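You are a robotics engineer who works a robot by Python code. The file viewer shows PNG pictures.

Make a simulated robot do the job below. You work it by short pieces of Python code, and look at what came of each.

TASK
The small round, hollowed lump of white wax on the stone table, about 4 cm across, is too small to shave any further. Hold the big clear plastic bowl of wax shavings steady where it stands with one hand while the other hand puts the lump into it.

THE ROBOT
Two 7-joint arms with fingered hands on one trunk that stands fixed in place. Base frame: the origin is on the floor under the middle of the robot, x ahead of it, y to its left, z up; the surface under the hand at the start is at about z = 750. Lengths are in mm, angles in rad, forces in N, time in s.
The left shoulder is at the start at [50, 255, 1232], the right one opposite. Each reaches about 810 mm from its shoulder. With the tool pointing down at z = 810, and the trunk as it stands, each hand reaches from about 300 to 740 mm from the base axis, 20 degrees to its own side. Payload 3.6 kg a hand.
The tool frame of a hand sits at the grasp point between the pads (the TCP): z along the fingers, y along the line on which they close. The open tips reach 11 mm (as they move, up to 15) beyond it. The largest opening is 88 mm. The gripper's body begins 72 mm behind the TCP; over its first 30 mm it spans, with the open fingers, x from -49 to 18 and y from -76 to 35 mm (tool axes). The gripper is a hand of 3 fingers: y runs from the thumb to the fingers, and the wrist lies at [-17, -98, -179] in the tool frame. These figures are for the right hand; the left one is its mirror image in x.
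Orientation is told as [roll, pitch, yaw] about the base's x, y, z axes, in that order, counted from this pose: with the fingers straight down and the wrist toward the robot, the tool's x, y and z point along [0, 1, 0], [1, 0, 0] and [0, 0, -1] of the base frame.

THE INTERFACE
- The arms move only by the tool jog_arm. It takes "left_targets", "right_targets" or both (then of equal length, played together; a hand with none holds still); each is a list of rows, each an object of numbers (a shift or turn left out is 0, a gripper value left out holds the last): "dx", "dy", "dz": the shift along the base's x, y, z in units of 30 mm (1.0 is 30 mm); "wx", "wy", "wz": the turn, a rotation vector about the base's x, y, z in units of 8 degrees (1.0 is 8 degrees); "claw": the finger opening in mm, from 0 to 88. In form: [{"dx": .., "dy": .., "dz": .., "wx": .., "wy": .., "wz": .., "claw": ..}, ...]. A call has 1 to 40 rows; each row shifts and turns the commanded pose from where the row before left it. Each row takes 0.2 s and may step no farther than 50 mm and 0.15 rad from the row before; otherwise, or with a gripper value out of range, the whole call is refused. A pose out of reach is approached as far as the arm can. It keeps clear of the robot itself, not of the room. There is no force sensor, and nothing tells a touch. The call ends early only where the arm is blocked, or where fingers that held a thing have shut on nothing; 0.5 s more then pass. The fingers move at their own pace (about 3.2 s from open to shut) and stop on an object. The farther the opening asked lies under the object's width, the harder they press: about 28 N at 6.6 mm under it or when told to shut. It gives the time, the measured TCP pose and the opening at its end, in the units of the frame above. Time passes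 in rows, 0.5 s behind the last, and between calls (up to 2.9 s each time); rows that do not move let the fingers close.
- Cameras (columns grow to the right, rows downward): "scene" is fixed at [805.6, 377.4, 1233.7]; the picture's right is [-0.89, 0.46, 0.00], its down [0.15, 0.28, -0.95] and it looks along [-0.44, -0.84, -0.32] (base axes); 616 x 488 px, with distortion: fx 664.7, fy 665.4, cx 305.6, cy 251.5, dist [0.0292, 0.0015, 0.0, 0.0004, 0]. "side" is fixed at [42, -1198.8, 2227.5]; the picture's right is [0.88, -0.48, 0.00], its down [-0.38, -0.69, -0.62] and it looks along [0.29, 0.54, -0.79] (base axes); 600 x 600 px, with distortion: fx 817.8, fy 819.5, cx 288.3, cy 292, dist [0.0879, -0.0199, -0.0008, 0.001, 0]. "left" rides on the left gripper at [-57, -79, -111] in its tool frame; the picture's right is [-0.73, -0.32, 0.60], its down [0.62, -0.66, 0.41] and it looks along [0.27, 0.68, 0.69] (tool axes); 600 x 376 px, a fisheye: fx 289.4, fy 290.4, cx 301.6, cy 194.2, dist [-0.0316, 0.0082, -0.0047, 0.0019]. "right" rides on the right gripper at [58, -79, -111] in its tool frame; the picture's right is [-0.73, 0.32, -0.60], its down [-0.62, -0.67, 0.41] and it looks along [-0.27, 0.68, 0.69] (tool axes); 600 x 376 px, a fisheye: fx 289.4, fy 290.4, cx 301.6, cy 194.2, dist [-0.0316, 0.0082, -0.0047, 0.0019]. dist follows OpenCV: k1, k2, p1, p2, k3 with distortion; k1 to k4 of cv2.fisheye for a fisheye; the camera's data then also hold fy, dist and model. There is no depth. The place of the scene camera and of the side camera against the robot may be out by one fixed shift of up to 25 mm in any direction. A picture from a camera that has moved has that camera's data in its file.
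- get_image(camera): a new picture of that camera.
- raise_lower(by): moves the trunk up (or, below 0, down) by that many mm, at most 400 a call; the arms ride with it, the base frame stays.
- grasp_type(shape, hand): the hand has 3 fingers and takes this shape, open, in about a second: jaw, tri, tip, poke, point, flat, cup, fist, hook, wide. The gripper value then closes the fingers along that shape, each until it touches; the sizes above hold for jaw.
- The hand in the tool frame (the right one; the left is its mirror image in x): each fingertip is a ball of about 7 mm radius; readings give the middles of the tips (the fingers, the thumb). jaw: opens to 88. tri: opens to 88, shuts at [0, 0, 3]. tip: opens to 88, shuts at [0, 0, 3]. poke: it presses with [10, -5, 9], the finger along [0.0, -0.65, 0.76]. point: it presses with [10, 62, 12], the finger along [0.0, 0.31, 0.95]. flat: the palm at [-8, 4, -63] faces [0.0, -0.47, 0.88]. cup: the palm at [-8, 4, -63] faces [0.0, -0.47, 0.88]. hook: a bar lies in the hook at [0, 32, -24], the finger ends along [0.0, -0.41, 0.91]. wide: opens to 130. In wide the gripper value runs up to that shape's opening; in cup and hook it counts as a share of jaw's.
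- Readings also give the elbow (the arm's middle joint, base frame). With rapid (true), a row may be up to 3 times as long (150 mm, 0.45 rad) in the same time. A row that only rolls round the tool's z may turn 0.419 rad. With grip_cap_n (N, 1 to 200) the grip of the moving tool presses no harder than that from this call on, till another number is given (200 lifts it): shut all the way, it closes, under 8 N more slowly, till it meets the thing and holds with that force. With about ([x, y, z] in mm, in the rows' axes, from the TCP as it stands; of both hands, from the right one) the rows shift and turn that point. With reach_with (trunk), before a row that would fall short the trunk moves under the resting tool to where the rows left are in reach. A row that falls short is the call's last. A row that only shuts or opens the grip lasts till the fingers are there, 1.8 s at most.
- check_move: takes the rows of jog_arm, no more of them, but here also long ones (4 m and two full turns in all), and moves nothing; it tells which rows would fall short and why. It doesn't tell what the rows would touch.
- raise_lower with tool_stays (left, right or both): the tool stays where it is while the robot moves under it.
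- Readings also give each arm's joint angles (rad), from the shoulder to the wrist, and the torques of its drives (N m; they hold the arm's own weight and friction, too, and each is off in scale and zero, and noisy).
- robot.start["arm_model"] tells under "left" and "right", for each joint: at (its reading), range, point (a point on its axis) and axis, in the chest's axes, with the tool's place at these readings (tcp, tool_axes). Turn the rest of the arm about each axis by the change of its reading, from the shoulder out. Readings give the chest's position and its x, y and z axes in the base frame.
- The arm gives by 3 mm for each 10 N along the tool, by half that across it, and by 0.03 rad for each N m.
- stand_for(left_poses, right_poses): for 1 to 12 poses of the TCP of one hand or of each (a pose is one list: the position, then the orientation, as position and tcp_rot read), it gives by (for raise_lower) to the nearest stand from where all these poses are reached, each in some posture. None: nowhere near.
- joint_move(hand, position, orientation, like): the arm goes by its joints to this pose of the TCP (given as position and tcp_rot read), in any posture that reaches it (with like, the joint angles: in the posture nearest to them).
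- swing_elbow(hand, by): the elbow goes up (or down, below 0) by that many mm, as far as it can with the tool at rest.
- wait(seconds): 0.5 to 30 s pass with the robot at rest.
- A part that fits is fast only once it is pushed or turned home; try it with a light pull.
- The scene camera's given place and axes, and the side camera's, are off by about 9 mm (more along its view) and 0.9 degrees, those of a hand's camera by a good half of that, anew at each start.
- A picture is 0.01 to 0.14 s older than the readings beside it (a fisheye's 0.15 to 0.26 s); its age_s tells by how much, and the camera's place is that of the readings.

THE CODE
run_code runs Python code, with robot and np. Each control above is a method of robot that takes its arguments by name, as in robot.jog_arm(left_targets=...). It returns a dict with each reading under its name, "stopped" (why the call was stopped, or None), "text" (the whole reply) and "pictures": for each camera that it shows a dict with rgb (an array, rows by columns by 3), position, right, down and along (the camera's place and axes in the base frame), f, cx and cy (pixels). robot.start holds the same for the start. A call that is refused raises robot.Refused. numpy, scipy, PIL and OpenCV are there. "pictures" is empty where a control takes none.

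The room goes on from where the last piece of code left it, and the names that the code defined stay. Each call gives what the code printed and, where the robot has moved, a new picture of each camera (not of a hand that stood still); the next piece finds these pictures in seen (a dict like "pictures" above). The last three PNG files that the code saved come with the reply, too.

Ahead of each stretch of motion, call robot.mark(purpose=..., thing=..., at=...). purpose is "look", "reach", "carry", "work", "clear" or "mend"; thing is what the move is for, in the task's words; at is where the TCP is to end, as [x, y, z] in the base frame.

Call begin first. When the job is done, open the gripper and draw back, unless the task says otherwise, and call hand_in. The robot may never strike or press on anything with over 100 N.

Request:
begin()

```text
The code runs in /workdir/runs/start0.
time: 0.0
left_position: [473.1, -62.2, 1194.4]
left_tcp_rot: [0.002, 0.003, 0.002]
left_opening: 87.9
left_shape: jaw
left_fingertips: [[-9.2, 51.7, 3.7], [10.5, 51.0, 2.4], [0.0, -51.1, 1.3]]
left_joint angles: [1.607, -0.068, -1.056, 1.59, 0.805, -2.016, 1.288]
left_joint torques: [12.8, 0.09, 4.73, 0.74, -0.41, 0.21, 0.14]
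left_elbow: [359.1, 210.7, 1233.0]
right_position: [345.7, -379.2, 1020.6]
right_tcp_rot: [0.002, 0.002, 0.002]
right_opening: 87.6
right_shape: jaw
right_fingertips: [[10.4, 50.5, 2.9], [-10.1, 51.1, 3.5], [0.3, -51.0, 0.8]]
right_joint angles: [-0.391, 1.091, 0.562, 2.517, 0.96, -1.412, 0.62]
right_joint torques: [2.84, 7.54, 4.64, 1.48, -0.23, 0.42, -0.01]
right_elbow: [10.5, -538.0, 1103.9]
trunk travel left (down, up): [-375.0, 382.0]
chest position: [32.8, -2.3, 1231.8]
chest axes: [[0.9968, 0.0003, -0.0797], [-0.0002, 1.0, 0.0014], [0.0797, -0.0014, 0.9968]]
at 0 s; pictures: scene, right, left, side
```

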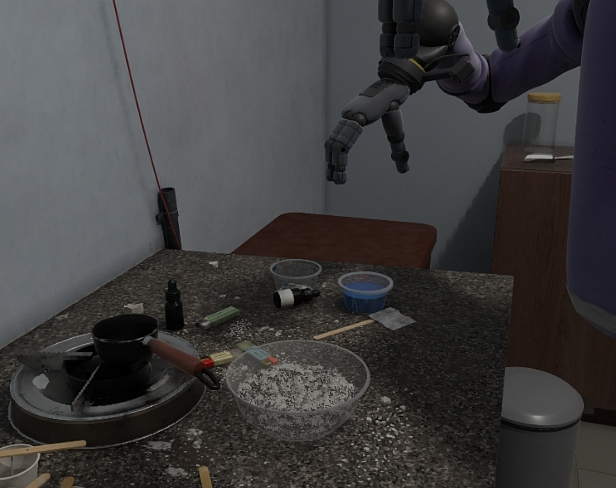

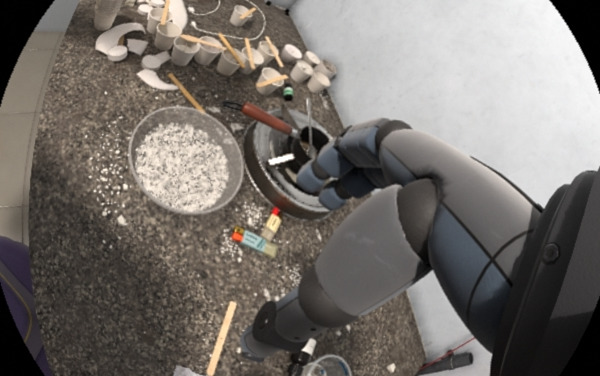

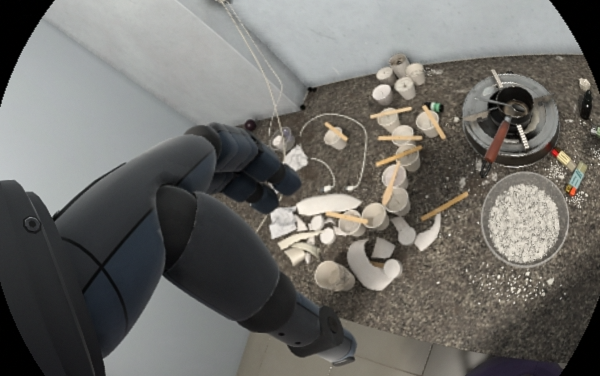

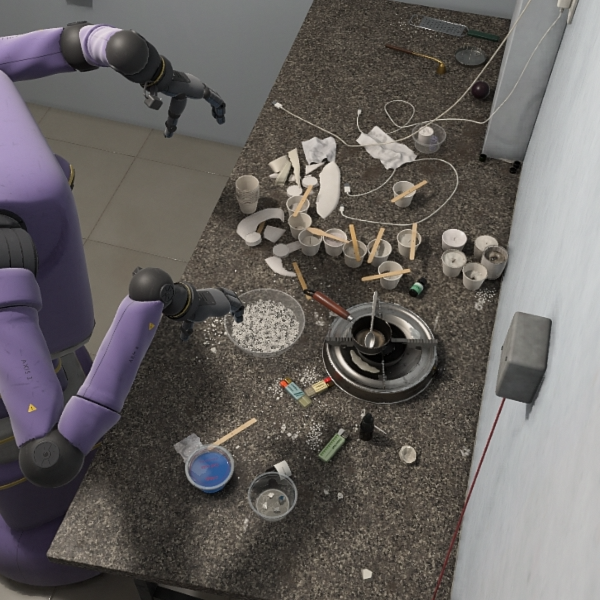

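```python
from PIL import Image
import cv2
S=robot.start
P=S['pictures']
for k,v in P.items():
    print(k,{a:(b if a!='rgb' else b.shape) for a,b in v.items()})
def crop(pic,box,sc,name):
    im=Image.fromarray(pic['rgb']).crop(box)
    im=im.resize((int(im.width*sc),int(im.height*sc)),Image.BICUBIC); im.save(name)
crop(P['side'],(210,120,390,300),5.5,'a.png')
crop(P['left'],(260,170,480,310),5,'b.png')
crop(P['right'],(80,0,280,130),5,'c.png')
print(S['arm_model'])
```

```text
scene {'position': array([ 805.6,  377.4, 1233.7]), 'right': array([-0.8874,  0.461 ,  0.    ]), 'down': array([ 0.1477,  0.2843, -0.9473]), 'along': array([-0.4367, -0.8406, -0.3203]), 'f': 664.7, 'cx': 305.6, 'cy': 251.5, 'fy': 665.4, 'dist': array([0.0292, 0.0015, 0.    , 0.0004, 0.    ]), 'model': 'radial', 'age_s': 0.082, 'rgb': (488, 616, 3)}
right {'position': array([ 263.2, -322.6, 1132.9]), 'right': array([ 0.322 , -0.7346,  0.5972]), 'down': array([-0.665 , -0.6245, -0.4096]), 'along': array([ 0.6739, -0.2652, -0.6896]), 'f': 289.4, 'cx': 301.6, 'cy': 194.2, 'fy': 290.4, 'dist': array([-0.0316,  0.0082, -0.0047,  0.0019]), 'model': 'fisheye', 'age_s': 0.172, 'rgb': (376, 600, 3)}
left {'position': array([ 394.5, -120.7, 1305.1]), 'right': array([-0.3178, -0.7349, -0.5991]), 'down': array([-0.666 ,  0.6228, -0.4107]), 'along': array([ 0.6749,  0.2685, -0.6874]), 'f': 289.4, 'cx': 301.6, 'cy': 194.2, 'fy': 290.4, 'dist': array([-0.0316,  0.0082, -0.0047,  0.0019]), 'model': 'fisheye', 'age_s': 0.222, 'rgb': (376, 600, 3)}
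side {'position': array([   42. , -1198.8,  2227.5]), 'right': array([ 0.8791, -0.4766,  0.    ]), 'down': array([-0.3756, -0.6927, -0.6157]), 'along': array([ 0.2935,  0.5413, -0.788 ]), 'f': 817.8, 'cx': 288.3, 'cy': 292.0, 'fy': 819.5, 'dist': array([ 0.0879, -0.0199, -0.0008,  0.001 ,  0.    ]), 'model': 'radial', 'age_s': 0.065, 'rgb': (600, 600, 3)}
{'left': {'at': [1.60727, -0.06737, -1.05592, 1.58999, 0.80529, -2.01516, 1.28788], 'range': [[-1.15192, 2.96706], [-0.40143, 2.56563], [-2.56563, 2.56563], [0.03491, 2.51327], [-2.86234, 2.86234], [-2.00713, 2.00713], [-3.00197, 3.00197]], 'point': [[16.9, 188.3, 0.4], [16.9, 256.4, 0.3], [110.2, 250.1, 4.0], [325.7, 210.0, 26.8], [345.8, 127.8, 73.4], [326.8, -41.9, 169.4], [363.3, -41.9, 128.3]], 'axis': [[-0.0001, -1.0, 0.0014], [-0.039, 0.0014, 0.9992], [-0.997, 0.0673, -0.039], [0.0008, -0.4925, -0.8703], [0.0969, 0.8662, -0.4902], [-0.7171, -0.2807, -0.6379], [-0.6648, 0.0007, 0.747]], 'slides': [False, False, False, False, False, False, False], 'tcp': [438.9, -58.8, -1.0], 'tool_axes': [[-0.0007, 1.0, -0.0016], [0.9967, 0.0008, 0.0813], [0.0813, -0.0015, -0.9967]]}, 'right': {'at': [-0.3913, 1.09013, 0.56217, 2.51624, 0.96028, -1.4118, 0.61977], 'range': [[-1.15192, 2.96706], [-0.40143, 2.56563], [-2.56563, 2.56563], [0.03491, 2.51327], [-2.86234, 2.86234], [-2.00713, 2.00713], [-3.00197, 3.00197]], 'point': [[16.8, -184.8, 0.9], [16.8, -252.9, 1.0], [0.4, -335.9, -38.9], [-9.8, -536.9, -128.7], [74.9, -504.9, -95.0], [213.1, -392.2, -13.9], [249.6, -392.3, -55.0]], 'axis': [[-0.0001, -1.0, 0.0014], [-0.9253, 0.0006, 0.3791], [-0.1754, -0.8873, -0.4266], [-0.2089, -0.3899, 0.8968], [0.7054, 0.5751, 0.4143], [0.4352, -0.8128, 0.3873], [0.6641, -0.0007, -0.7476]], 'slides': [False, False, False, False, False, False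, False], 'tcp': [324.9, -375.7, -184.4], 'tool_axes': [[-0.0011, 1.0, -0.0019], [0.9968, 0.0013, 0.0804], [0.0804, -0.0018, -0.9968]]}}
at 0 s; pictures: a.png, b.png, c.png
```

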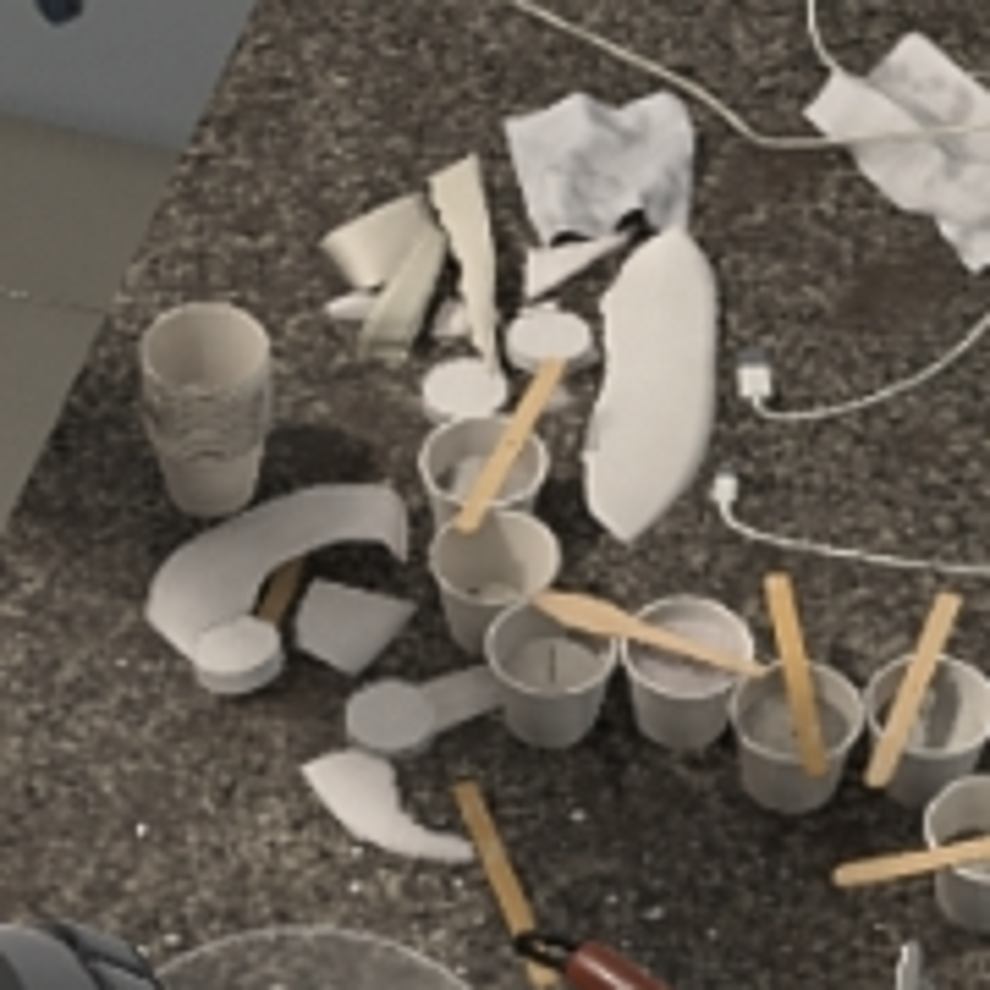

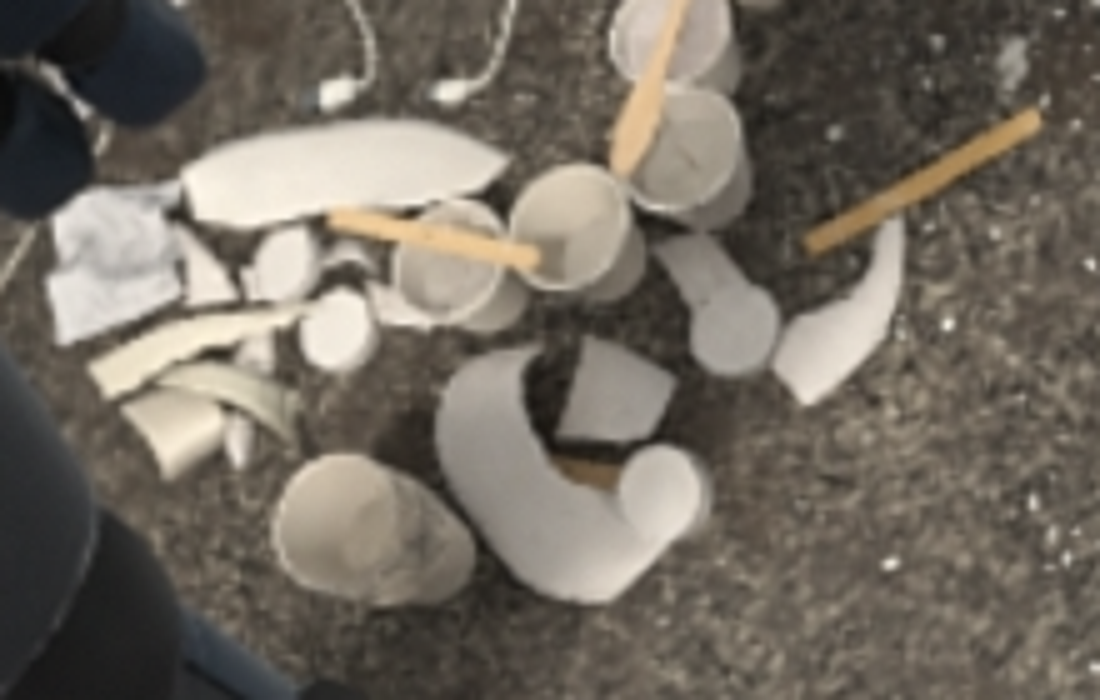

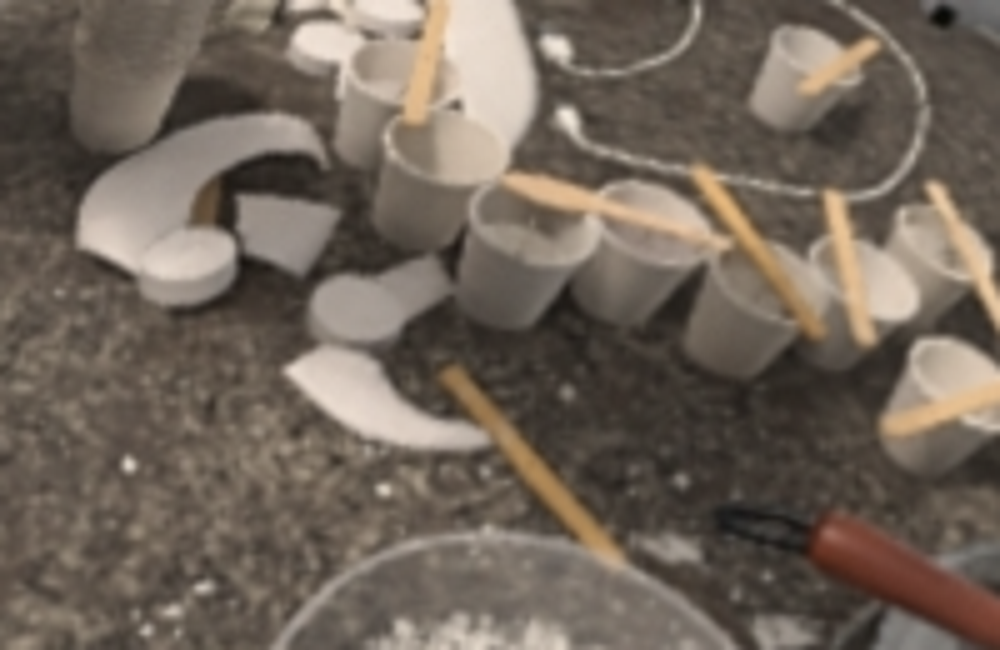

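```python
crop(P['side'],(350,400,450,500),9,'a.png')
crop(P['scene'],(90,260,250,360),6,'b.png')
crop(P['left'],(520,50,600,150),9,'c.png')
```

```text
at 0 s; pictures: a.png, b.png, c.png
```

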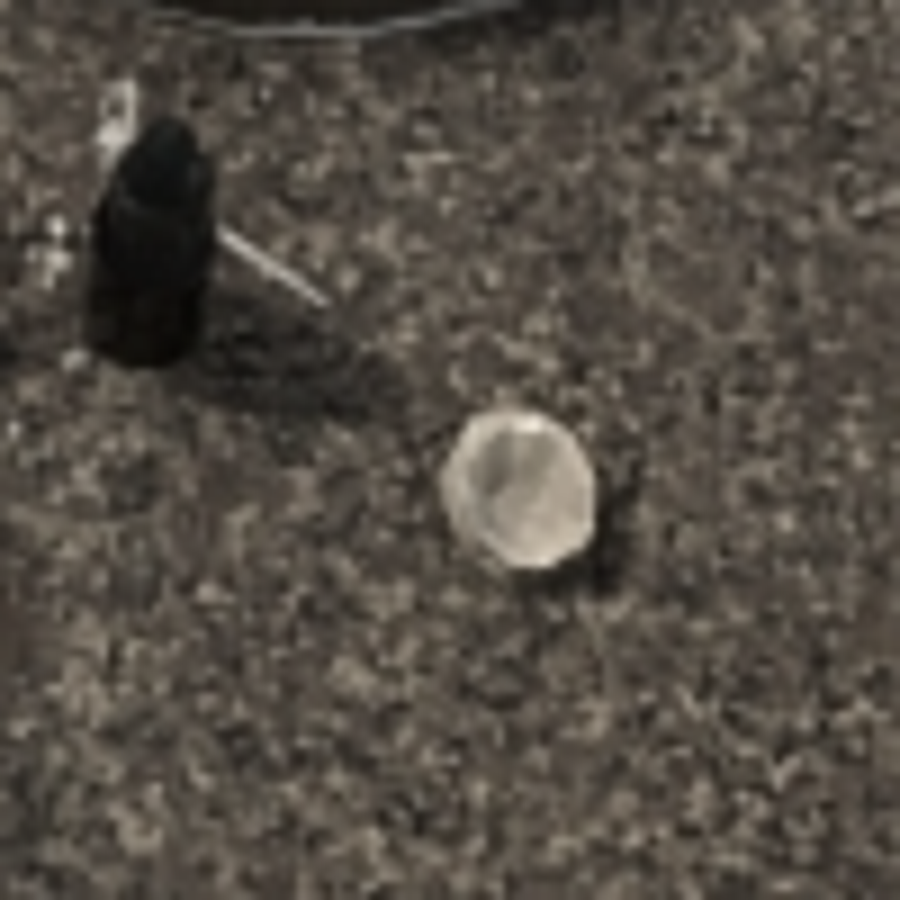

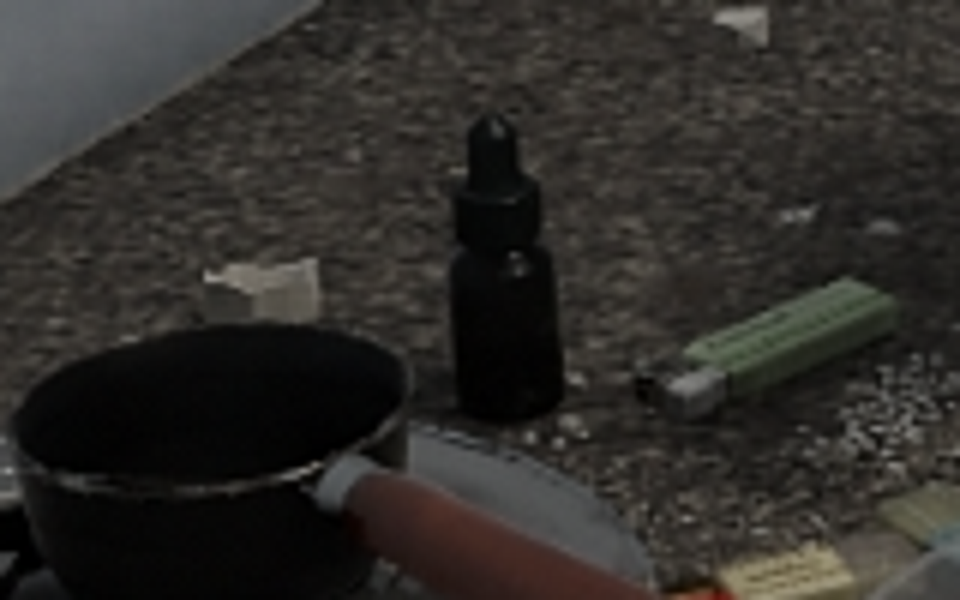

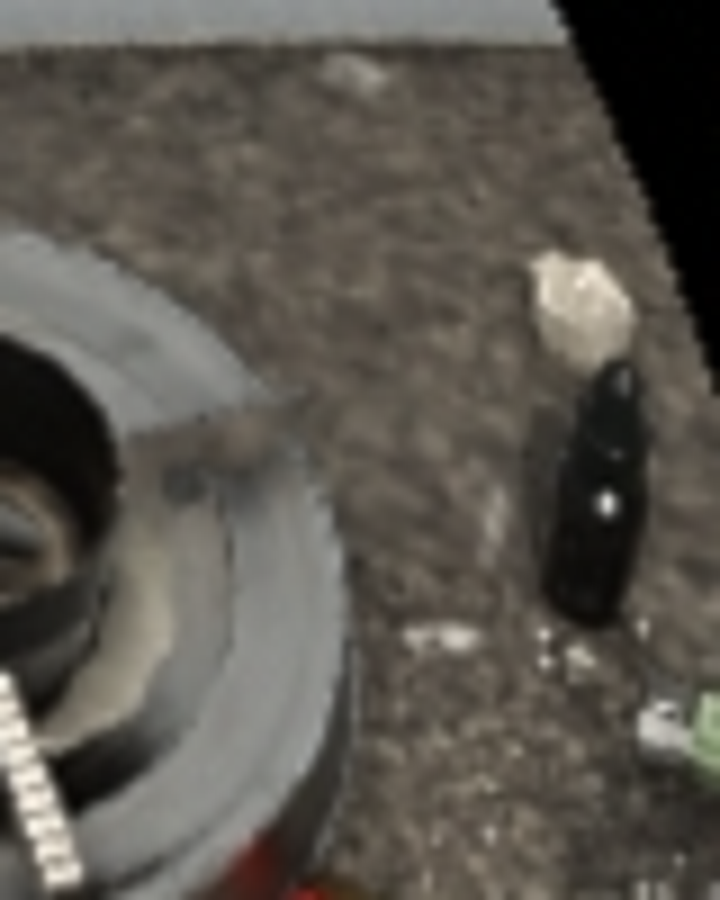

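```python
def Kd(p):
    return np.array([[p['f'],0,p['cx']],[0,p['fy'],p['cy']],[0,0,1.]]),np.array(p['dist'],float)
def Rc(p): return np.array([p['right'],p['down'],p['along']],float)
def ray(p,uv):
    K,d=Kd(p); a=np.array(uv,float).reshape(-1,1,2)
    n=(cv2.fisheye.undistortPoints(a,K,d) if p['model']=='fisheye' else cv2.undistortPoints(a,K,d)).reshape(-1,2)
    v=np.c_[n,np.ones(len(n))]@Rc(p); v/=np.linalg.norm(v,axis=1)[:,None]
    return v if len(v)>1 else v[0]
def proj(p,X):
    K,d=Kd(p); X=(np.array(X,float).reshape(-1,3)-p['position'])@Rc(p).T
    if p['model']=='fisheye':
        u=cv2.fisheye.projectPoints(X.reshape(-1,1,3),np.zeros(3),np.zeros(3),K,d)[0]
    else: u=cv2.projectPoints(X.reshape(-1,1,3),np.zeros(3),np.zeros(3),K,d)[0]
    u=u.reshape(-1,2); return u if len(u)>1 else u[0]
def onz(p,uv,z):
    v=np.atleast_2d(ray(p,uv)); t=(z-p['position'][2])/v[:,2]
    r=p['position']+v*t[:,None]; return r if len(r)>1 else r[0]
def tri(obs):
    A=np.zeros((3,3));b=np.zeros(3)
    for p,uv in obs:
        v=ray(p,uv);M=np.eye(3)-np.outer(v,v);A+=M;b+=M@p['position']
    X=np.linalg.solve(A,b)
    return X.round(1),[ (proj(p,X)-uv).round(1) for p,uv in obs]
np.set_printoptions(suppress=True,precision=2)
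lump={'side':(350+520/9,400+487/9),'scene':(90+262/6,260+292/6),'left':(520+582/9,50+305/9)}
print(tri([(P[k],np.array(v)-.5) for k,v in lump.items()]))
for k,v in lump.items(): print(k,onz(P[k],np.array(v)-.5,762))
bt={'side':(350+165/9,400+125/9),'scene':(90+492/6,260+115/6),'left':(520+620/9,50+368/9)}
print('bottle top',tri([(P[k],np.array(v)-.5) for k,v in bt.items()]))
crop(P['side'],(200,260,340,420),6,'a.png')
crop(P['scene'],(190,310,410,470),5,'b.png')
crop(P['left'],(460,130,600,300),6,'c.png')
```

```text
(array([ 596.8, -655.5,  780.8]), [array([-1.2, -3.9]), array([-3. ,  6.4]), array([ 4.2, -2.2])])
side [ 601.51 -656.35  762.  ]
scene [ 576.86 -723.9   762.  ]
left [ 609.34 -658.38  762.  ]
bottle top (array([ 551.3, -575. ,  851.8]), [array([-1. , -4.5]), array([-3.2,  7.2]), array([ 5.2, -2.3])])
at 0 s; pictures: a.png, b.png, c.png
```

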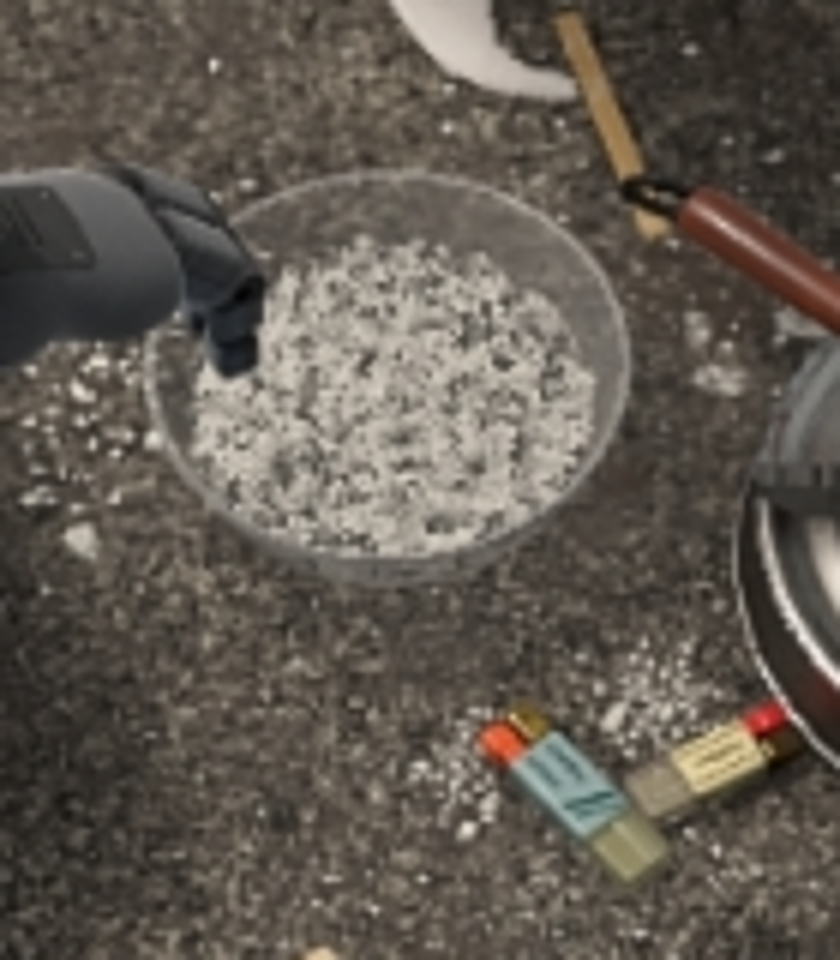

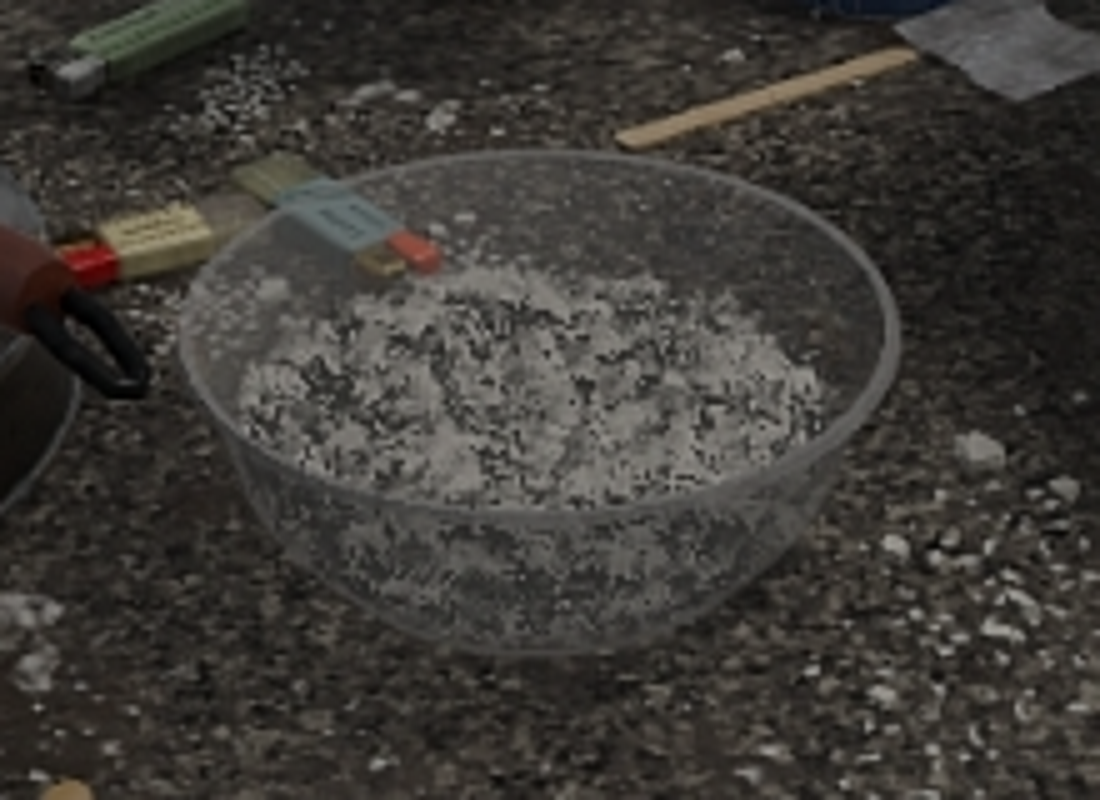

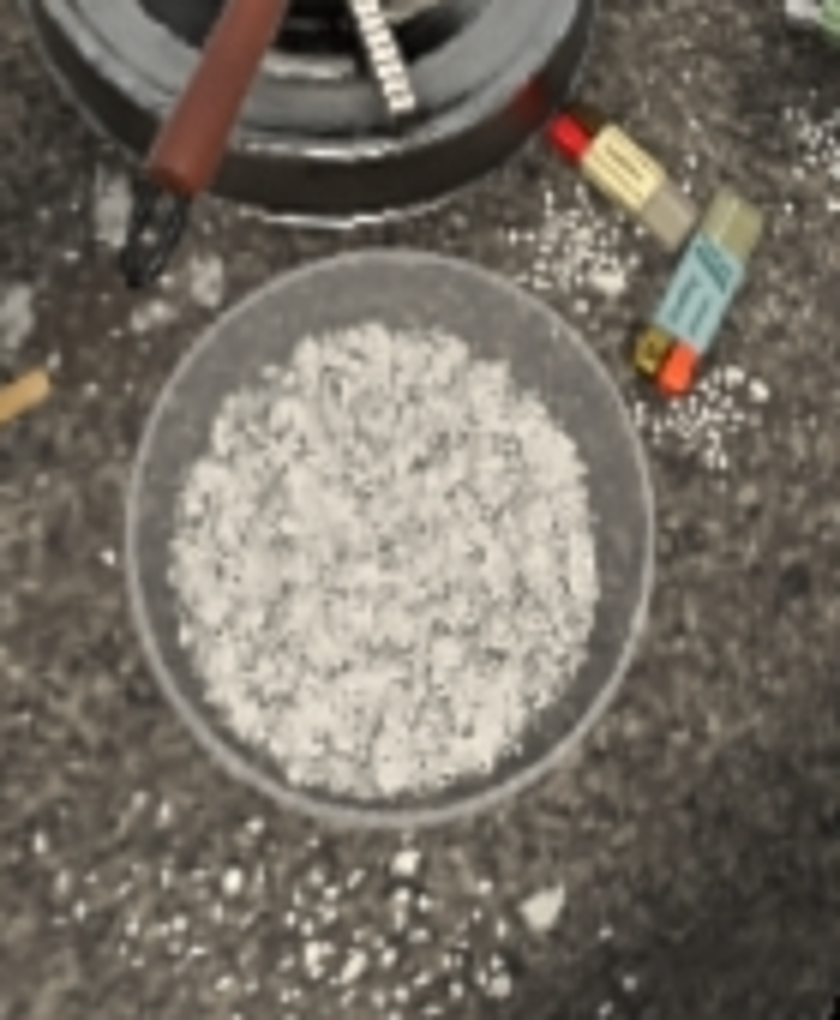

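```python
crop(P['right'],(90,60,310,280),5,'a.png')
crop(P['right'],(170,240,420,376),4.5,'b.png')
crop(P['side'],(160,400,400,600),4.5,'c.png')
```

```text
at 0 s; pictures: a.png, b.png, c.png
```

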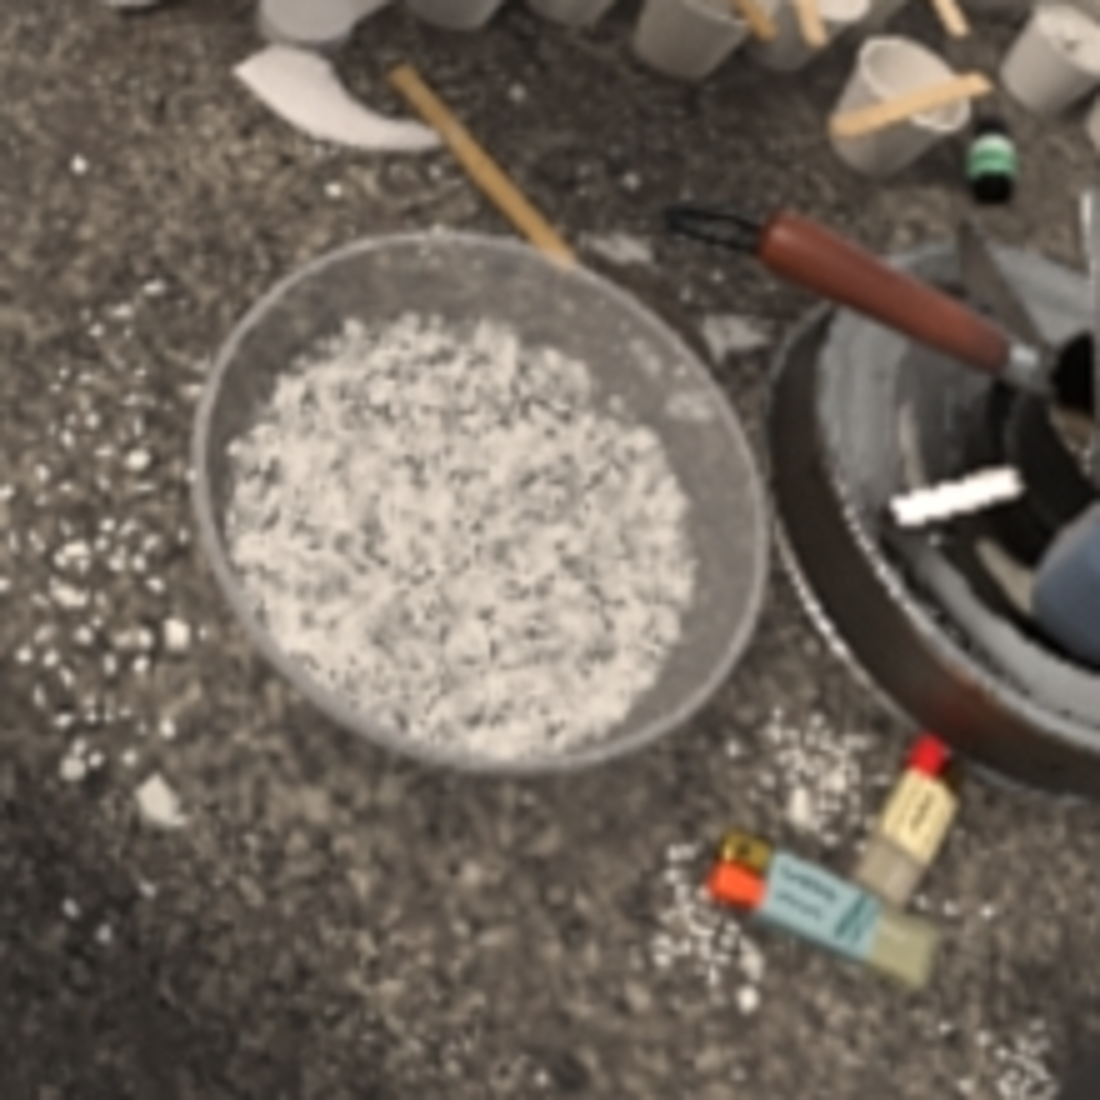

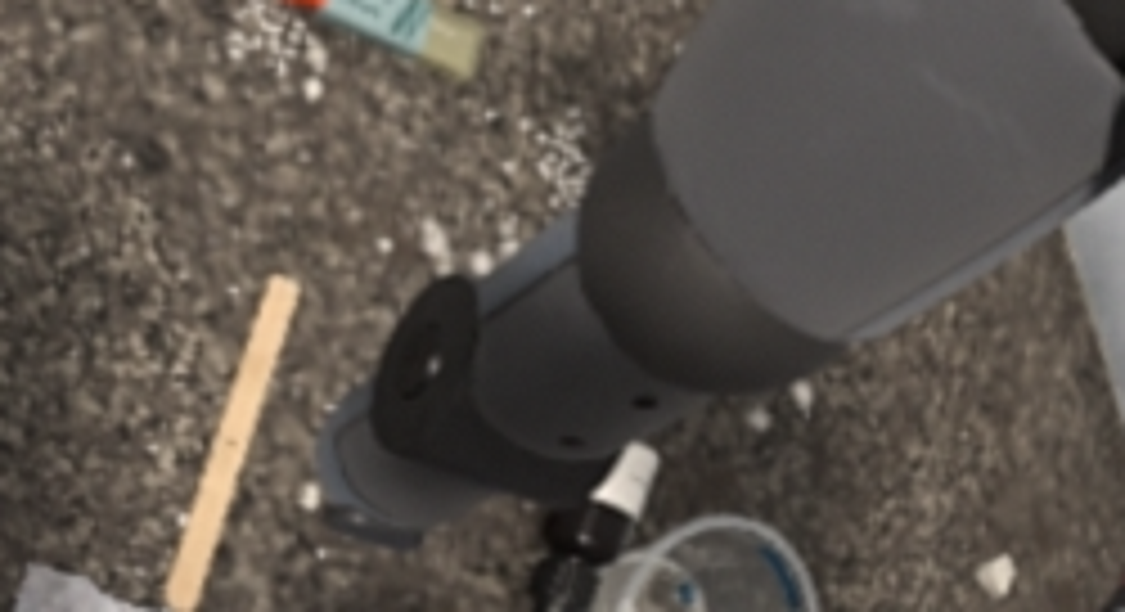

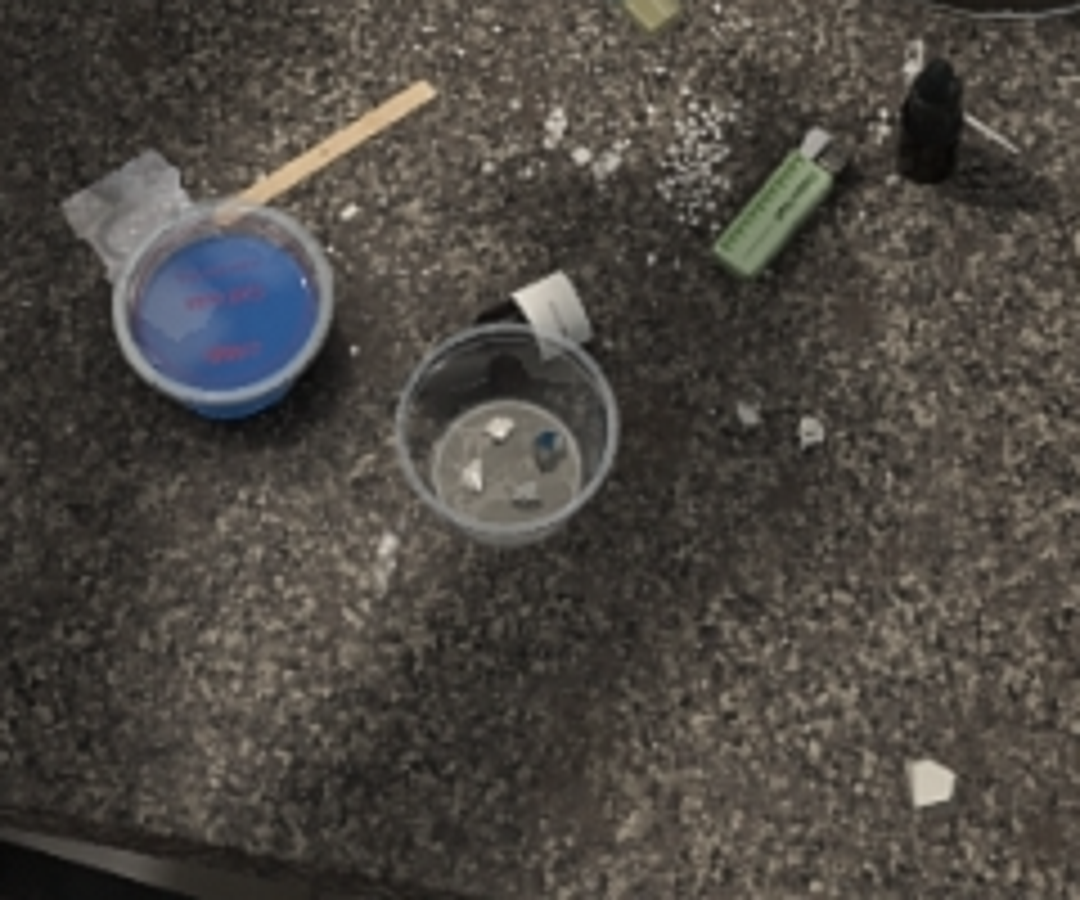

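```python
def cropb(pic,box,sc,name,g=0.6):
    a=(255*(pic['rgb']/255.)**g).astype(np.uint8)
    crop({'rgb':a},box,sc,name)
cropb(P['scene'],(300,90,440,200),7,'a.png')
cropb(P['scene'],(190,240,430,360),4.5,'b.png')
cropb(P['side'],(130,60,250,150),8,'c.png')
for h in ['left','right']:
    print(h,S[h+'_position'],S[h+'_fingertips'])
print(S.keys())
```

```text
left [473.1, -62.2, 1194.4] [[-9.2, 51.7, 3.7], [10.5, 51.0, 2.4], [0.0, -51.1, 1.3]]
right [345.7, -379.2, 1020.6] [[10.4, 50.5, 2.9], [-10.1, 51.1, 3.5], [0.3, -51.0, 0.8]]
dict_keys(['stopped', 'text', 'time', 'left_position', 'left_tcp_rot', 'left_opening', 'left_shape', 'left_fingertips', 'left_joint angles', 'left_joint torques', 'left_elbow', 'right_position', 'right_tcp_rot', 'right_opening', 'right_shape', 'right_fingertips', 'right_joint angles', 'right_joint torques', 'right_elbow', 'trunk travel left (down, up)', 'chest position', 'chest axes', 'pictures', 'arm_model'])
at 0 s; pictures: a.png, b.png, c.png
```

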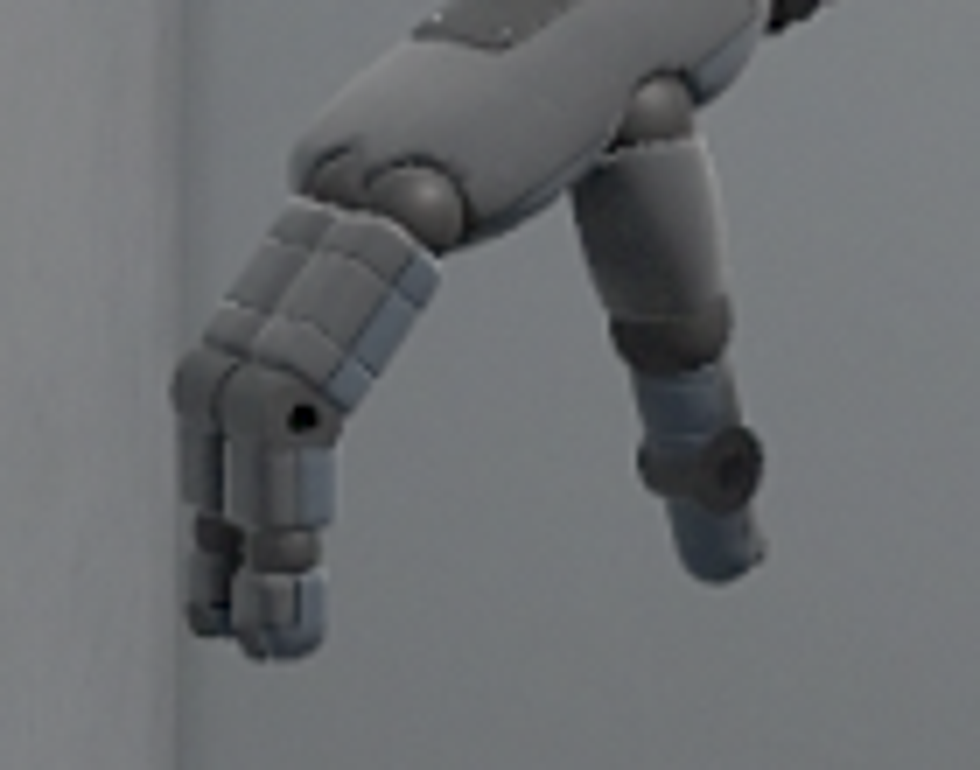

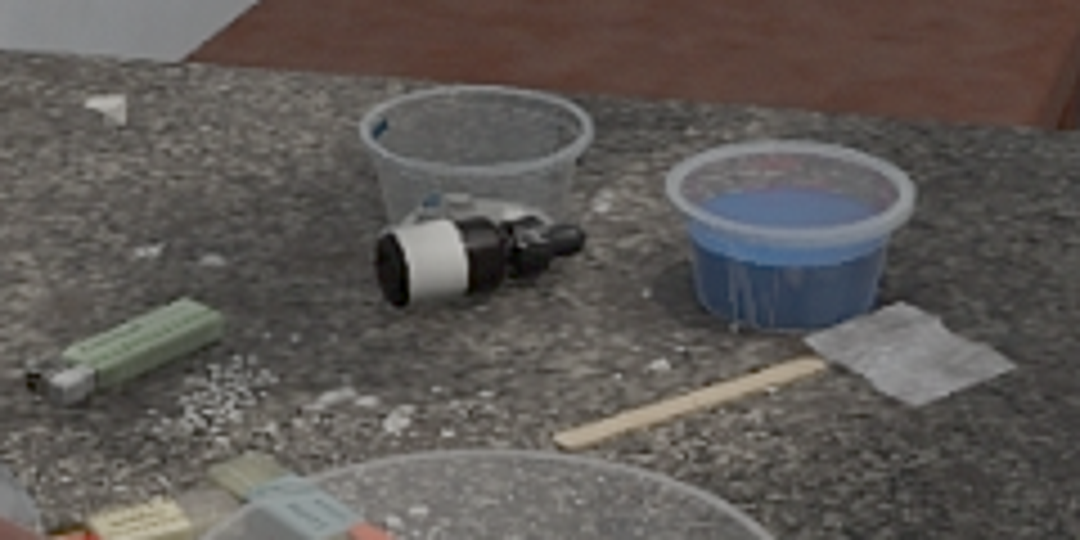

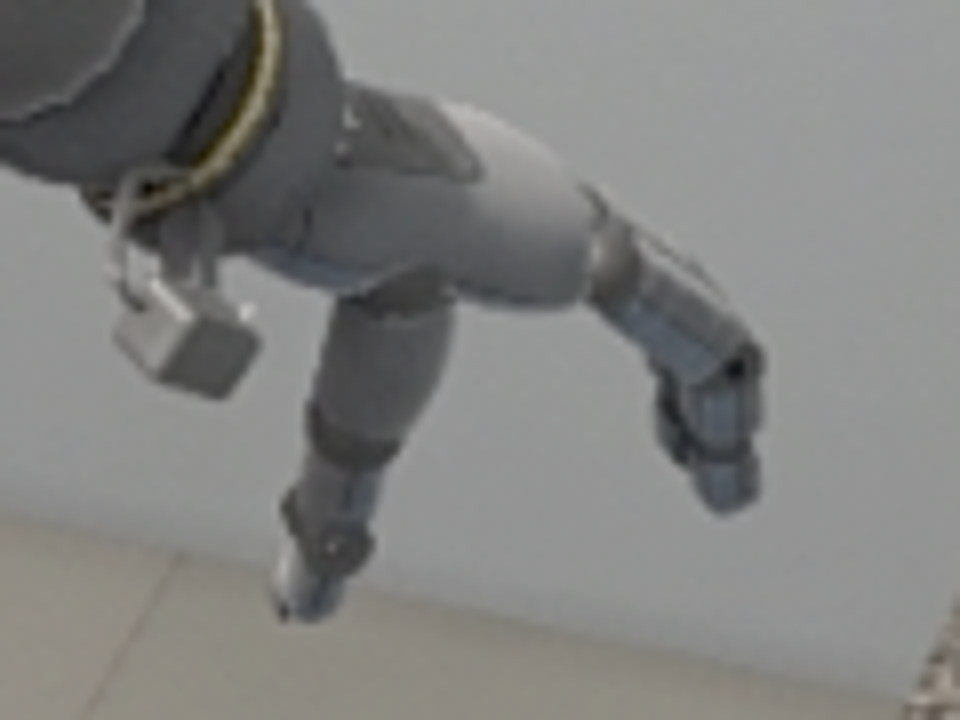

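```python
from scipy.optimize import least_squares
from scipy.spatial.transform import Rotation as Rot
CR={'sA':('side',200,260,6),'cA':('scene',190,310,5),'lA':('left',460,130,6),'rA':('right',90,60,5),'rB':('right',170,240,4.5),'sB':('side',160,400,4.5),'cB':('scene',190,240,4.5),'sC':('side',210,120,5.5),'lC':('left',260,170,5),'rC':('right',80,0,5),
'sL':('side',350,400,9),'cL':('scene',90,260,6),'lL':('left',520,50,9),'cF':('scene',300,90,7),'sF':('side',130,60,8)}
def px(c,u,v):
    k,x,y,s=CR[c]; return k,np.array([x+u/s-.5,y+v/s-.5])
LM={'chip':[('sA',82,541),('cA',980,450),('lA',543,910),('rA',160,802)],
'orange':[('sA',503,742),('cA',415,250),('lA',678,370),('rA',736,885)],
'red':[('sA',765,717),('cA',88,262),('lA',570,135),('rA',930,757)],
'dot':[('sA',214,65),('rA',79,163),('lC',890,563)],
'stick':[('sB',427,90),('cB',562,440),('rB',285,282)],
'farchip':[('sB',931,782),('cB',110,107),('rB',997,575)],
'chip2':[('sB',811,432),('cB',148,250),('rB',802,396)],
'stickL':[('sC',466,786),('lC',810,246),('rC',451,370)],
'waxtip':[('sC',305,768),('lC',806,405),('rC',286,371)],
'plug':[('sC',724,489),('lC',449,92),('rC',567,120)],
'crumb':[('sA',613,718),('cA',272,290),('lA',608,281),('rA',802,808)],
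'crumb2':[('sA',466,829),('lA',757,390),('rA',748,997),('cA',464,217)],
'loop':[('sA',622,190),('cA',140,388),('lA',133,283),('rA',670,220)],
'crumb3':[('lA',405,862),('rA',177,633),('cA',895,545)],
'crumb4':[('sB',349,211),('cB',659,365),('rB',311,495)],
'lump':[('sL',520,487),('cL',262,295),('lL',582,305)],
'btop':[('sL',165,125),('cL',492,115),('lL',620,368)]}
R0=np.array([[0,1,0],[1,0,0],[0,0,-1.]]).T
def Rt(rot): return Rot.from_euler('xyz',rot).as_matrix()@R0
def tips(r,h): return np.array(r[h+'_position'])+np.array(r[h+'_fingertips'])@Rt(r[h+'_tcp_rot']).T
tl,tr=tips(S,'left'),tips(S,'right')
KN=[(tr[0],('cF',290,625)),(tr[2],('cF',717,545)),(tl[0],('sF',727,485)),(tl[2],('sF',308,592)),(tr[1],('sA',235,355))]
RIM=[('sA',390,173),('sA',628,360),('sA',390,562),('sA',148,375),('sA',560,230),('sA',565,495),('sA',215,500),('sA',280,195),
('cA',540,152),('cA',898,340),('cA',540,515),('cA',182,335),('cA',780,200),('cA',780,470),('cA',300,470),('cA',350,180),
('lA',390,250),('lA',652,530),('lA',395,822),('lA',130,540),('lA',205,335),('lA',575,335),('lA',580,735),('lA',205,735),
('rA',440,233),('rA',765,530),('rA',520,768),('rA',198,460),('rA',280,285),('rA',670,330),('rA',700,700),('rA',280,660)]
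cams=['scene','side','left','right']
def adj(p,d):
    q=dict(p);R=Rot.from_rotvec(d[3:]).as_matrix()
    q['position']=p['position']+d[:3]
    for a in['right','down','along']:q[a]=R@p[a]
    return q
names=list(LM)
X0=np.array([tri([(P[px(*o)[0]],px(*o)[1]) for o in LM[n]])[0] for n in names])
th=np.linspace(0,2*np.pi,721)
def res(x):
    C={k:adj(P[k],x[6*i:6*i+6]) for i,k in enumerate(cams)}
    r=[]
    sh=x[24:27]; r+=list(sh/13)
    for i,k in enumerate(cams):
        d=x[6*i:6*i+6]
        if i<2: r+=list((d[:3]-sh)/6)+list(d[3:]/0.01)
        else: r+=list(d[:3]/3)+list(d[3:]/0.006)
    b=x[27:31];X=x[31:].reshape(-1,3)
    for n,Xi in zip(names,X):
        for o in LM[n]:
            k,u=px(*o); r+=list((proj(C[k],Xi)-u)/0.6)
    for Xi,o in KN:
        k,u=px(*o); r+=list((proj(C[k],Xi)-u)/1.2)
    for o in RIM:
        k,u=px(*o); q=onz(C[k],u,b[2]); d=q[:2]-b[:2]; n=np.linalg.norm(d)
        r.append((n-b[3])/1.5)
    return np.array(r)
x0=np.r_[np.zeros(27),[450,-220,820,90],X0.ravel()]
so=least_squares(res,x0,x_scale='jac',loss='soft_l1');x=so.x
print(so.cost,len(so.fun))
for i,k in enumerate(cams):print(k,x[6*i:6*i+3],np.degrees(x[6*i+3:6*i+6]))
print('bowl',x[27:31])
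for n,X in zip(names,x[31:].reshape(-1,3)):print(n,X)
C={k:adj(P[k],x[6*i:6*i+6]) for i,k in enumerate(cams)}
D={k:x[6*i:6*i+6].copy() for i,k in enumerate(cams)}
print(res(x)[-42:])
```

```text
12.3797572549405 183
scene [  7.94 -16.32 -18.99] [ 0.85 -0.18  0.8 ]
side [  9.02 -11.48 -11.72] [ 0.27 -0.2  -0.14]
left [ 0.02 -1.31  1.87] [-0.07  0.03  0.36]
right [ 1.79 -0.4   1.94] [-0.03 -0.18 -0.38]
bowl [ 503.44 -275.29  808.86   85.51]
chip [ 387.71 -255.5   750.82]
orange [ 479.17 -405.53  756.62]
red [ 564.34 -440.66  756.84]
dot [528.77 -77.44 749.97]
stick [ 389.31 -449.48  751.05]
farchip [ 422.12 -820.61  752.81]
chip2 [ 457.69 -671.53  748.33]
stickL [ 661.26 -121.7   749.88]
waxtip [603.76 -82.87 752.72]
plug [848.13 -25.06 750.64]
crumb [ 519.93 -412.4   750.76]
crumb2 [ 453.65 -427.2   750.55]
loop [ 609.72 -259.15  825.84]
crumb3 [ 430.   -227.77  751.3 ]
crumb4 [ 331.08 -487.3   751.19]
lump [ 615.67 -663.75  757.77]
btop [ 568.83 -584.03  830.7 ]
[-0.37 -0.62 -0.23 -0.   -0.3   0.14  0.16  0.02 -0.03 -0.11 -0.08  0.01
  0.34 -0.18 -0.19 -0.03 -0.84 -0.04  0.19  0.44 -0.14  0.14 -0.07  0.54
  0.16  0.22  0.25 -0.34  0.12 -0.54 -0.07 -0.47  0.22 -0.45  0.13 -0.22
  0.3  -0.13  0.07  0.46 -0.26  0.3 ]
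at 0 s; pictures: none, as the robot has not moved
```

```python
bowl=x[27:31].copy()
print('wall',onz(C['side'],[(470,470),(440,590),(500,310)],749))
print('table edge',onz(C['side'],[(48,556),(180,280),(313,0)],749))
def lpose(az,tilt,depth=14,out=0,up=0):
    a=np.radians(az);u=np.array([np.cos(a),np.sin(a),0])
    p=np.array([bowl[0],bowl[1],bowl[2]-depth+up])-u*(bowl[3]-1-depth*np.tan(np.radians(tilt))+out)
    return list(p)+[0,-np.radians(tilt),a]
for yaw in [10,0,-15,-30]:
  for t in [0,15,25]:
    rp=[616,-664,762,0,-np.radians(t),np.radians(yaw)]
    r=robot.stand_for(left_poses=[lpose(-55,18)],right_poses=[rp,[510,-290,810,0,-np.radians(t),0.5]])
    print(yaw,t,r['text'] if isinstance(r,dict) else r)
# overlay of the bowl
def over(p,curves,box,sc,name,g=0.7):
    a=(255*(p['rgb']/255.)**g).astype(np.uint8)
    im=Image.fromarray(a).crop(box); im=np.array(im.resize((int(im.width*sc),int(im.height*sc)),Image.BICUBIC))
    for c,col in curves:
        for u in np.atleast_2d(proj(p,c)):
            q=(u+.5-np.array(box[:2]))*sc
            if np.all(np.abs(q)<5000): cv2.circle(im,(int(round(q[0])),int(round(q[1]))),2,col,-1)
    Image.fromarray(im).save(name)
def circ(c,z,r,n=60):
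    t=np.linspace(0,2*np.pi,n,endpoint=False);return np.c_[c[0]+r*np.cos(t),c[1]+r*np.sin(t),np.full(n,z)]
cv=[(circ(bowl,809,85.5),(255,0,0)),(circ(bowl,782,73),(0,255,0)),(circ(bowl,750,45),(0,128,255))]
over(C['scene'],cv,(210,325,390,455),6,'a.png')
over(C['right'],cv,(110,90,260,230),6,'b.png')
over(C['side'],[(circ((616,-664),749,19,24),(255,0,0)),(circ((616,-664),767,19,24),(0,255,0))],(385,435,430,480),18,'c.png')
```

```text
wall [[ 706.39 -746.24  749.  ]
 [ 522.27 -905.08  749.  ]
 [ 998.22 -463.63  749.  ]]
table edge [[ -62.59 -516.73  749.  ]
 [ 404.6   -41.93  749.  ]
 [1232.48  792.54  749.  ]]
10 0 by: -300.0
10 15 by: -300.0
10 25 by: -300.0
0 0 by: -300.0
0 15 by: -300.0
0 25 by: -300.0
-15 0 by: -300.0
-15 15 by: -300.0
-15 25 by: -300.0
-30 0 by: -300.0
-30 15 by: -300.0
-30 25 by: -300.0
at 0 s; pictures: scene, side, a.png, b.png, c.png
```

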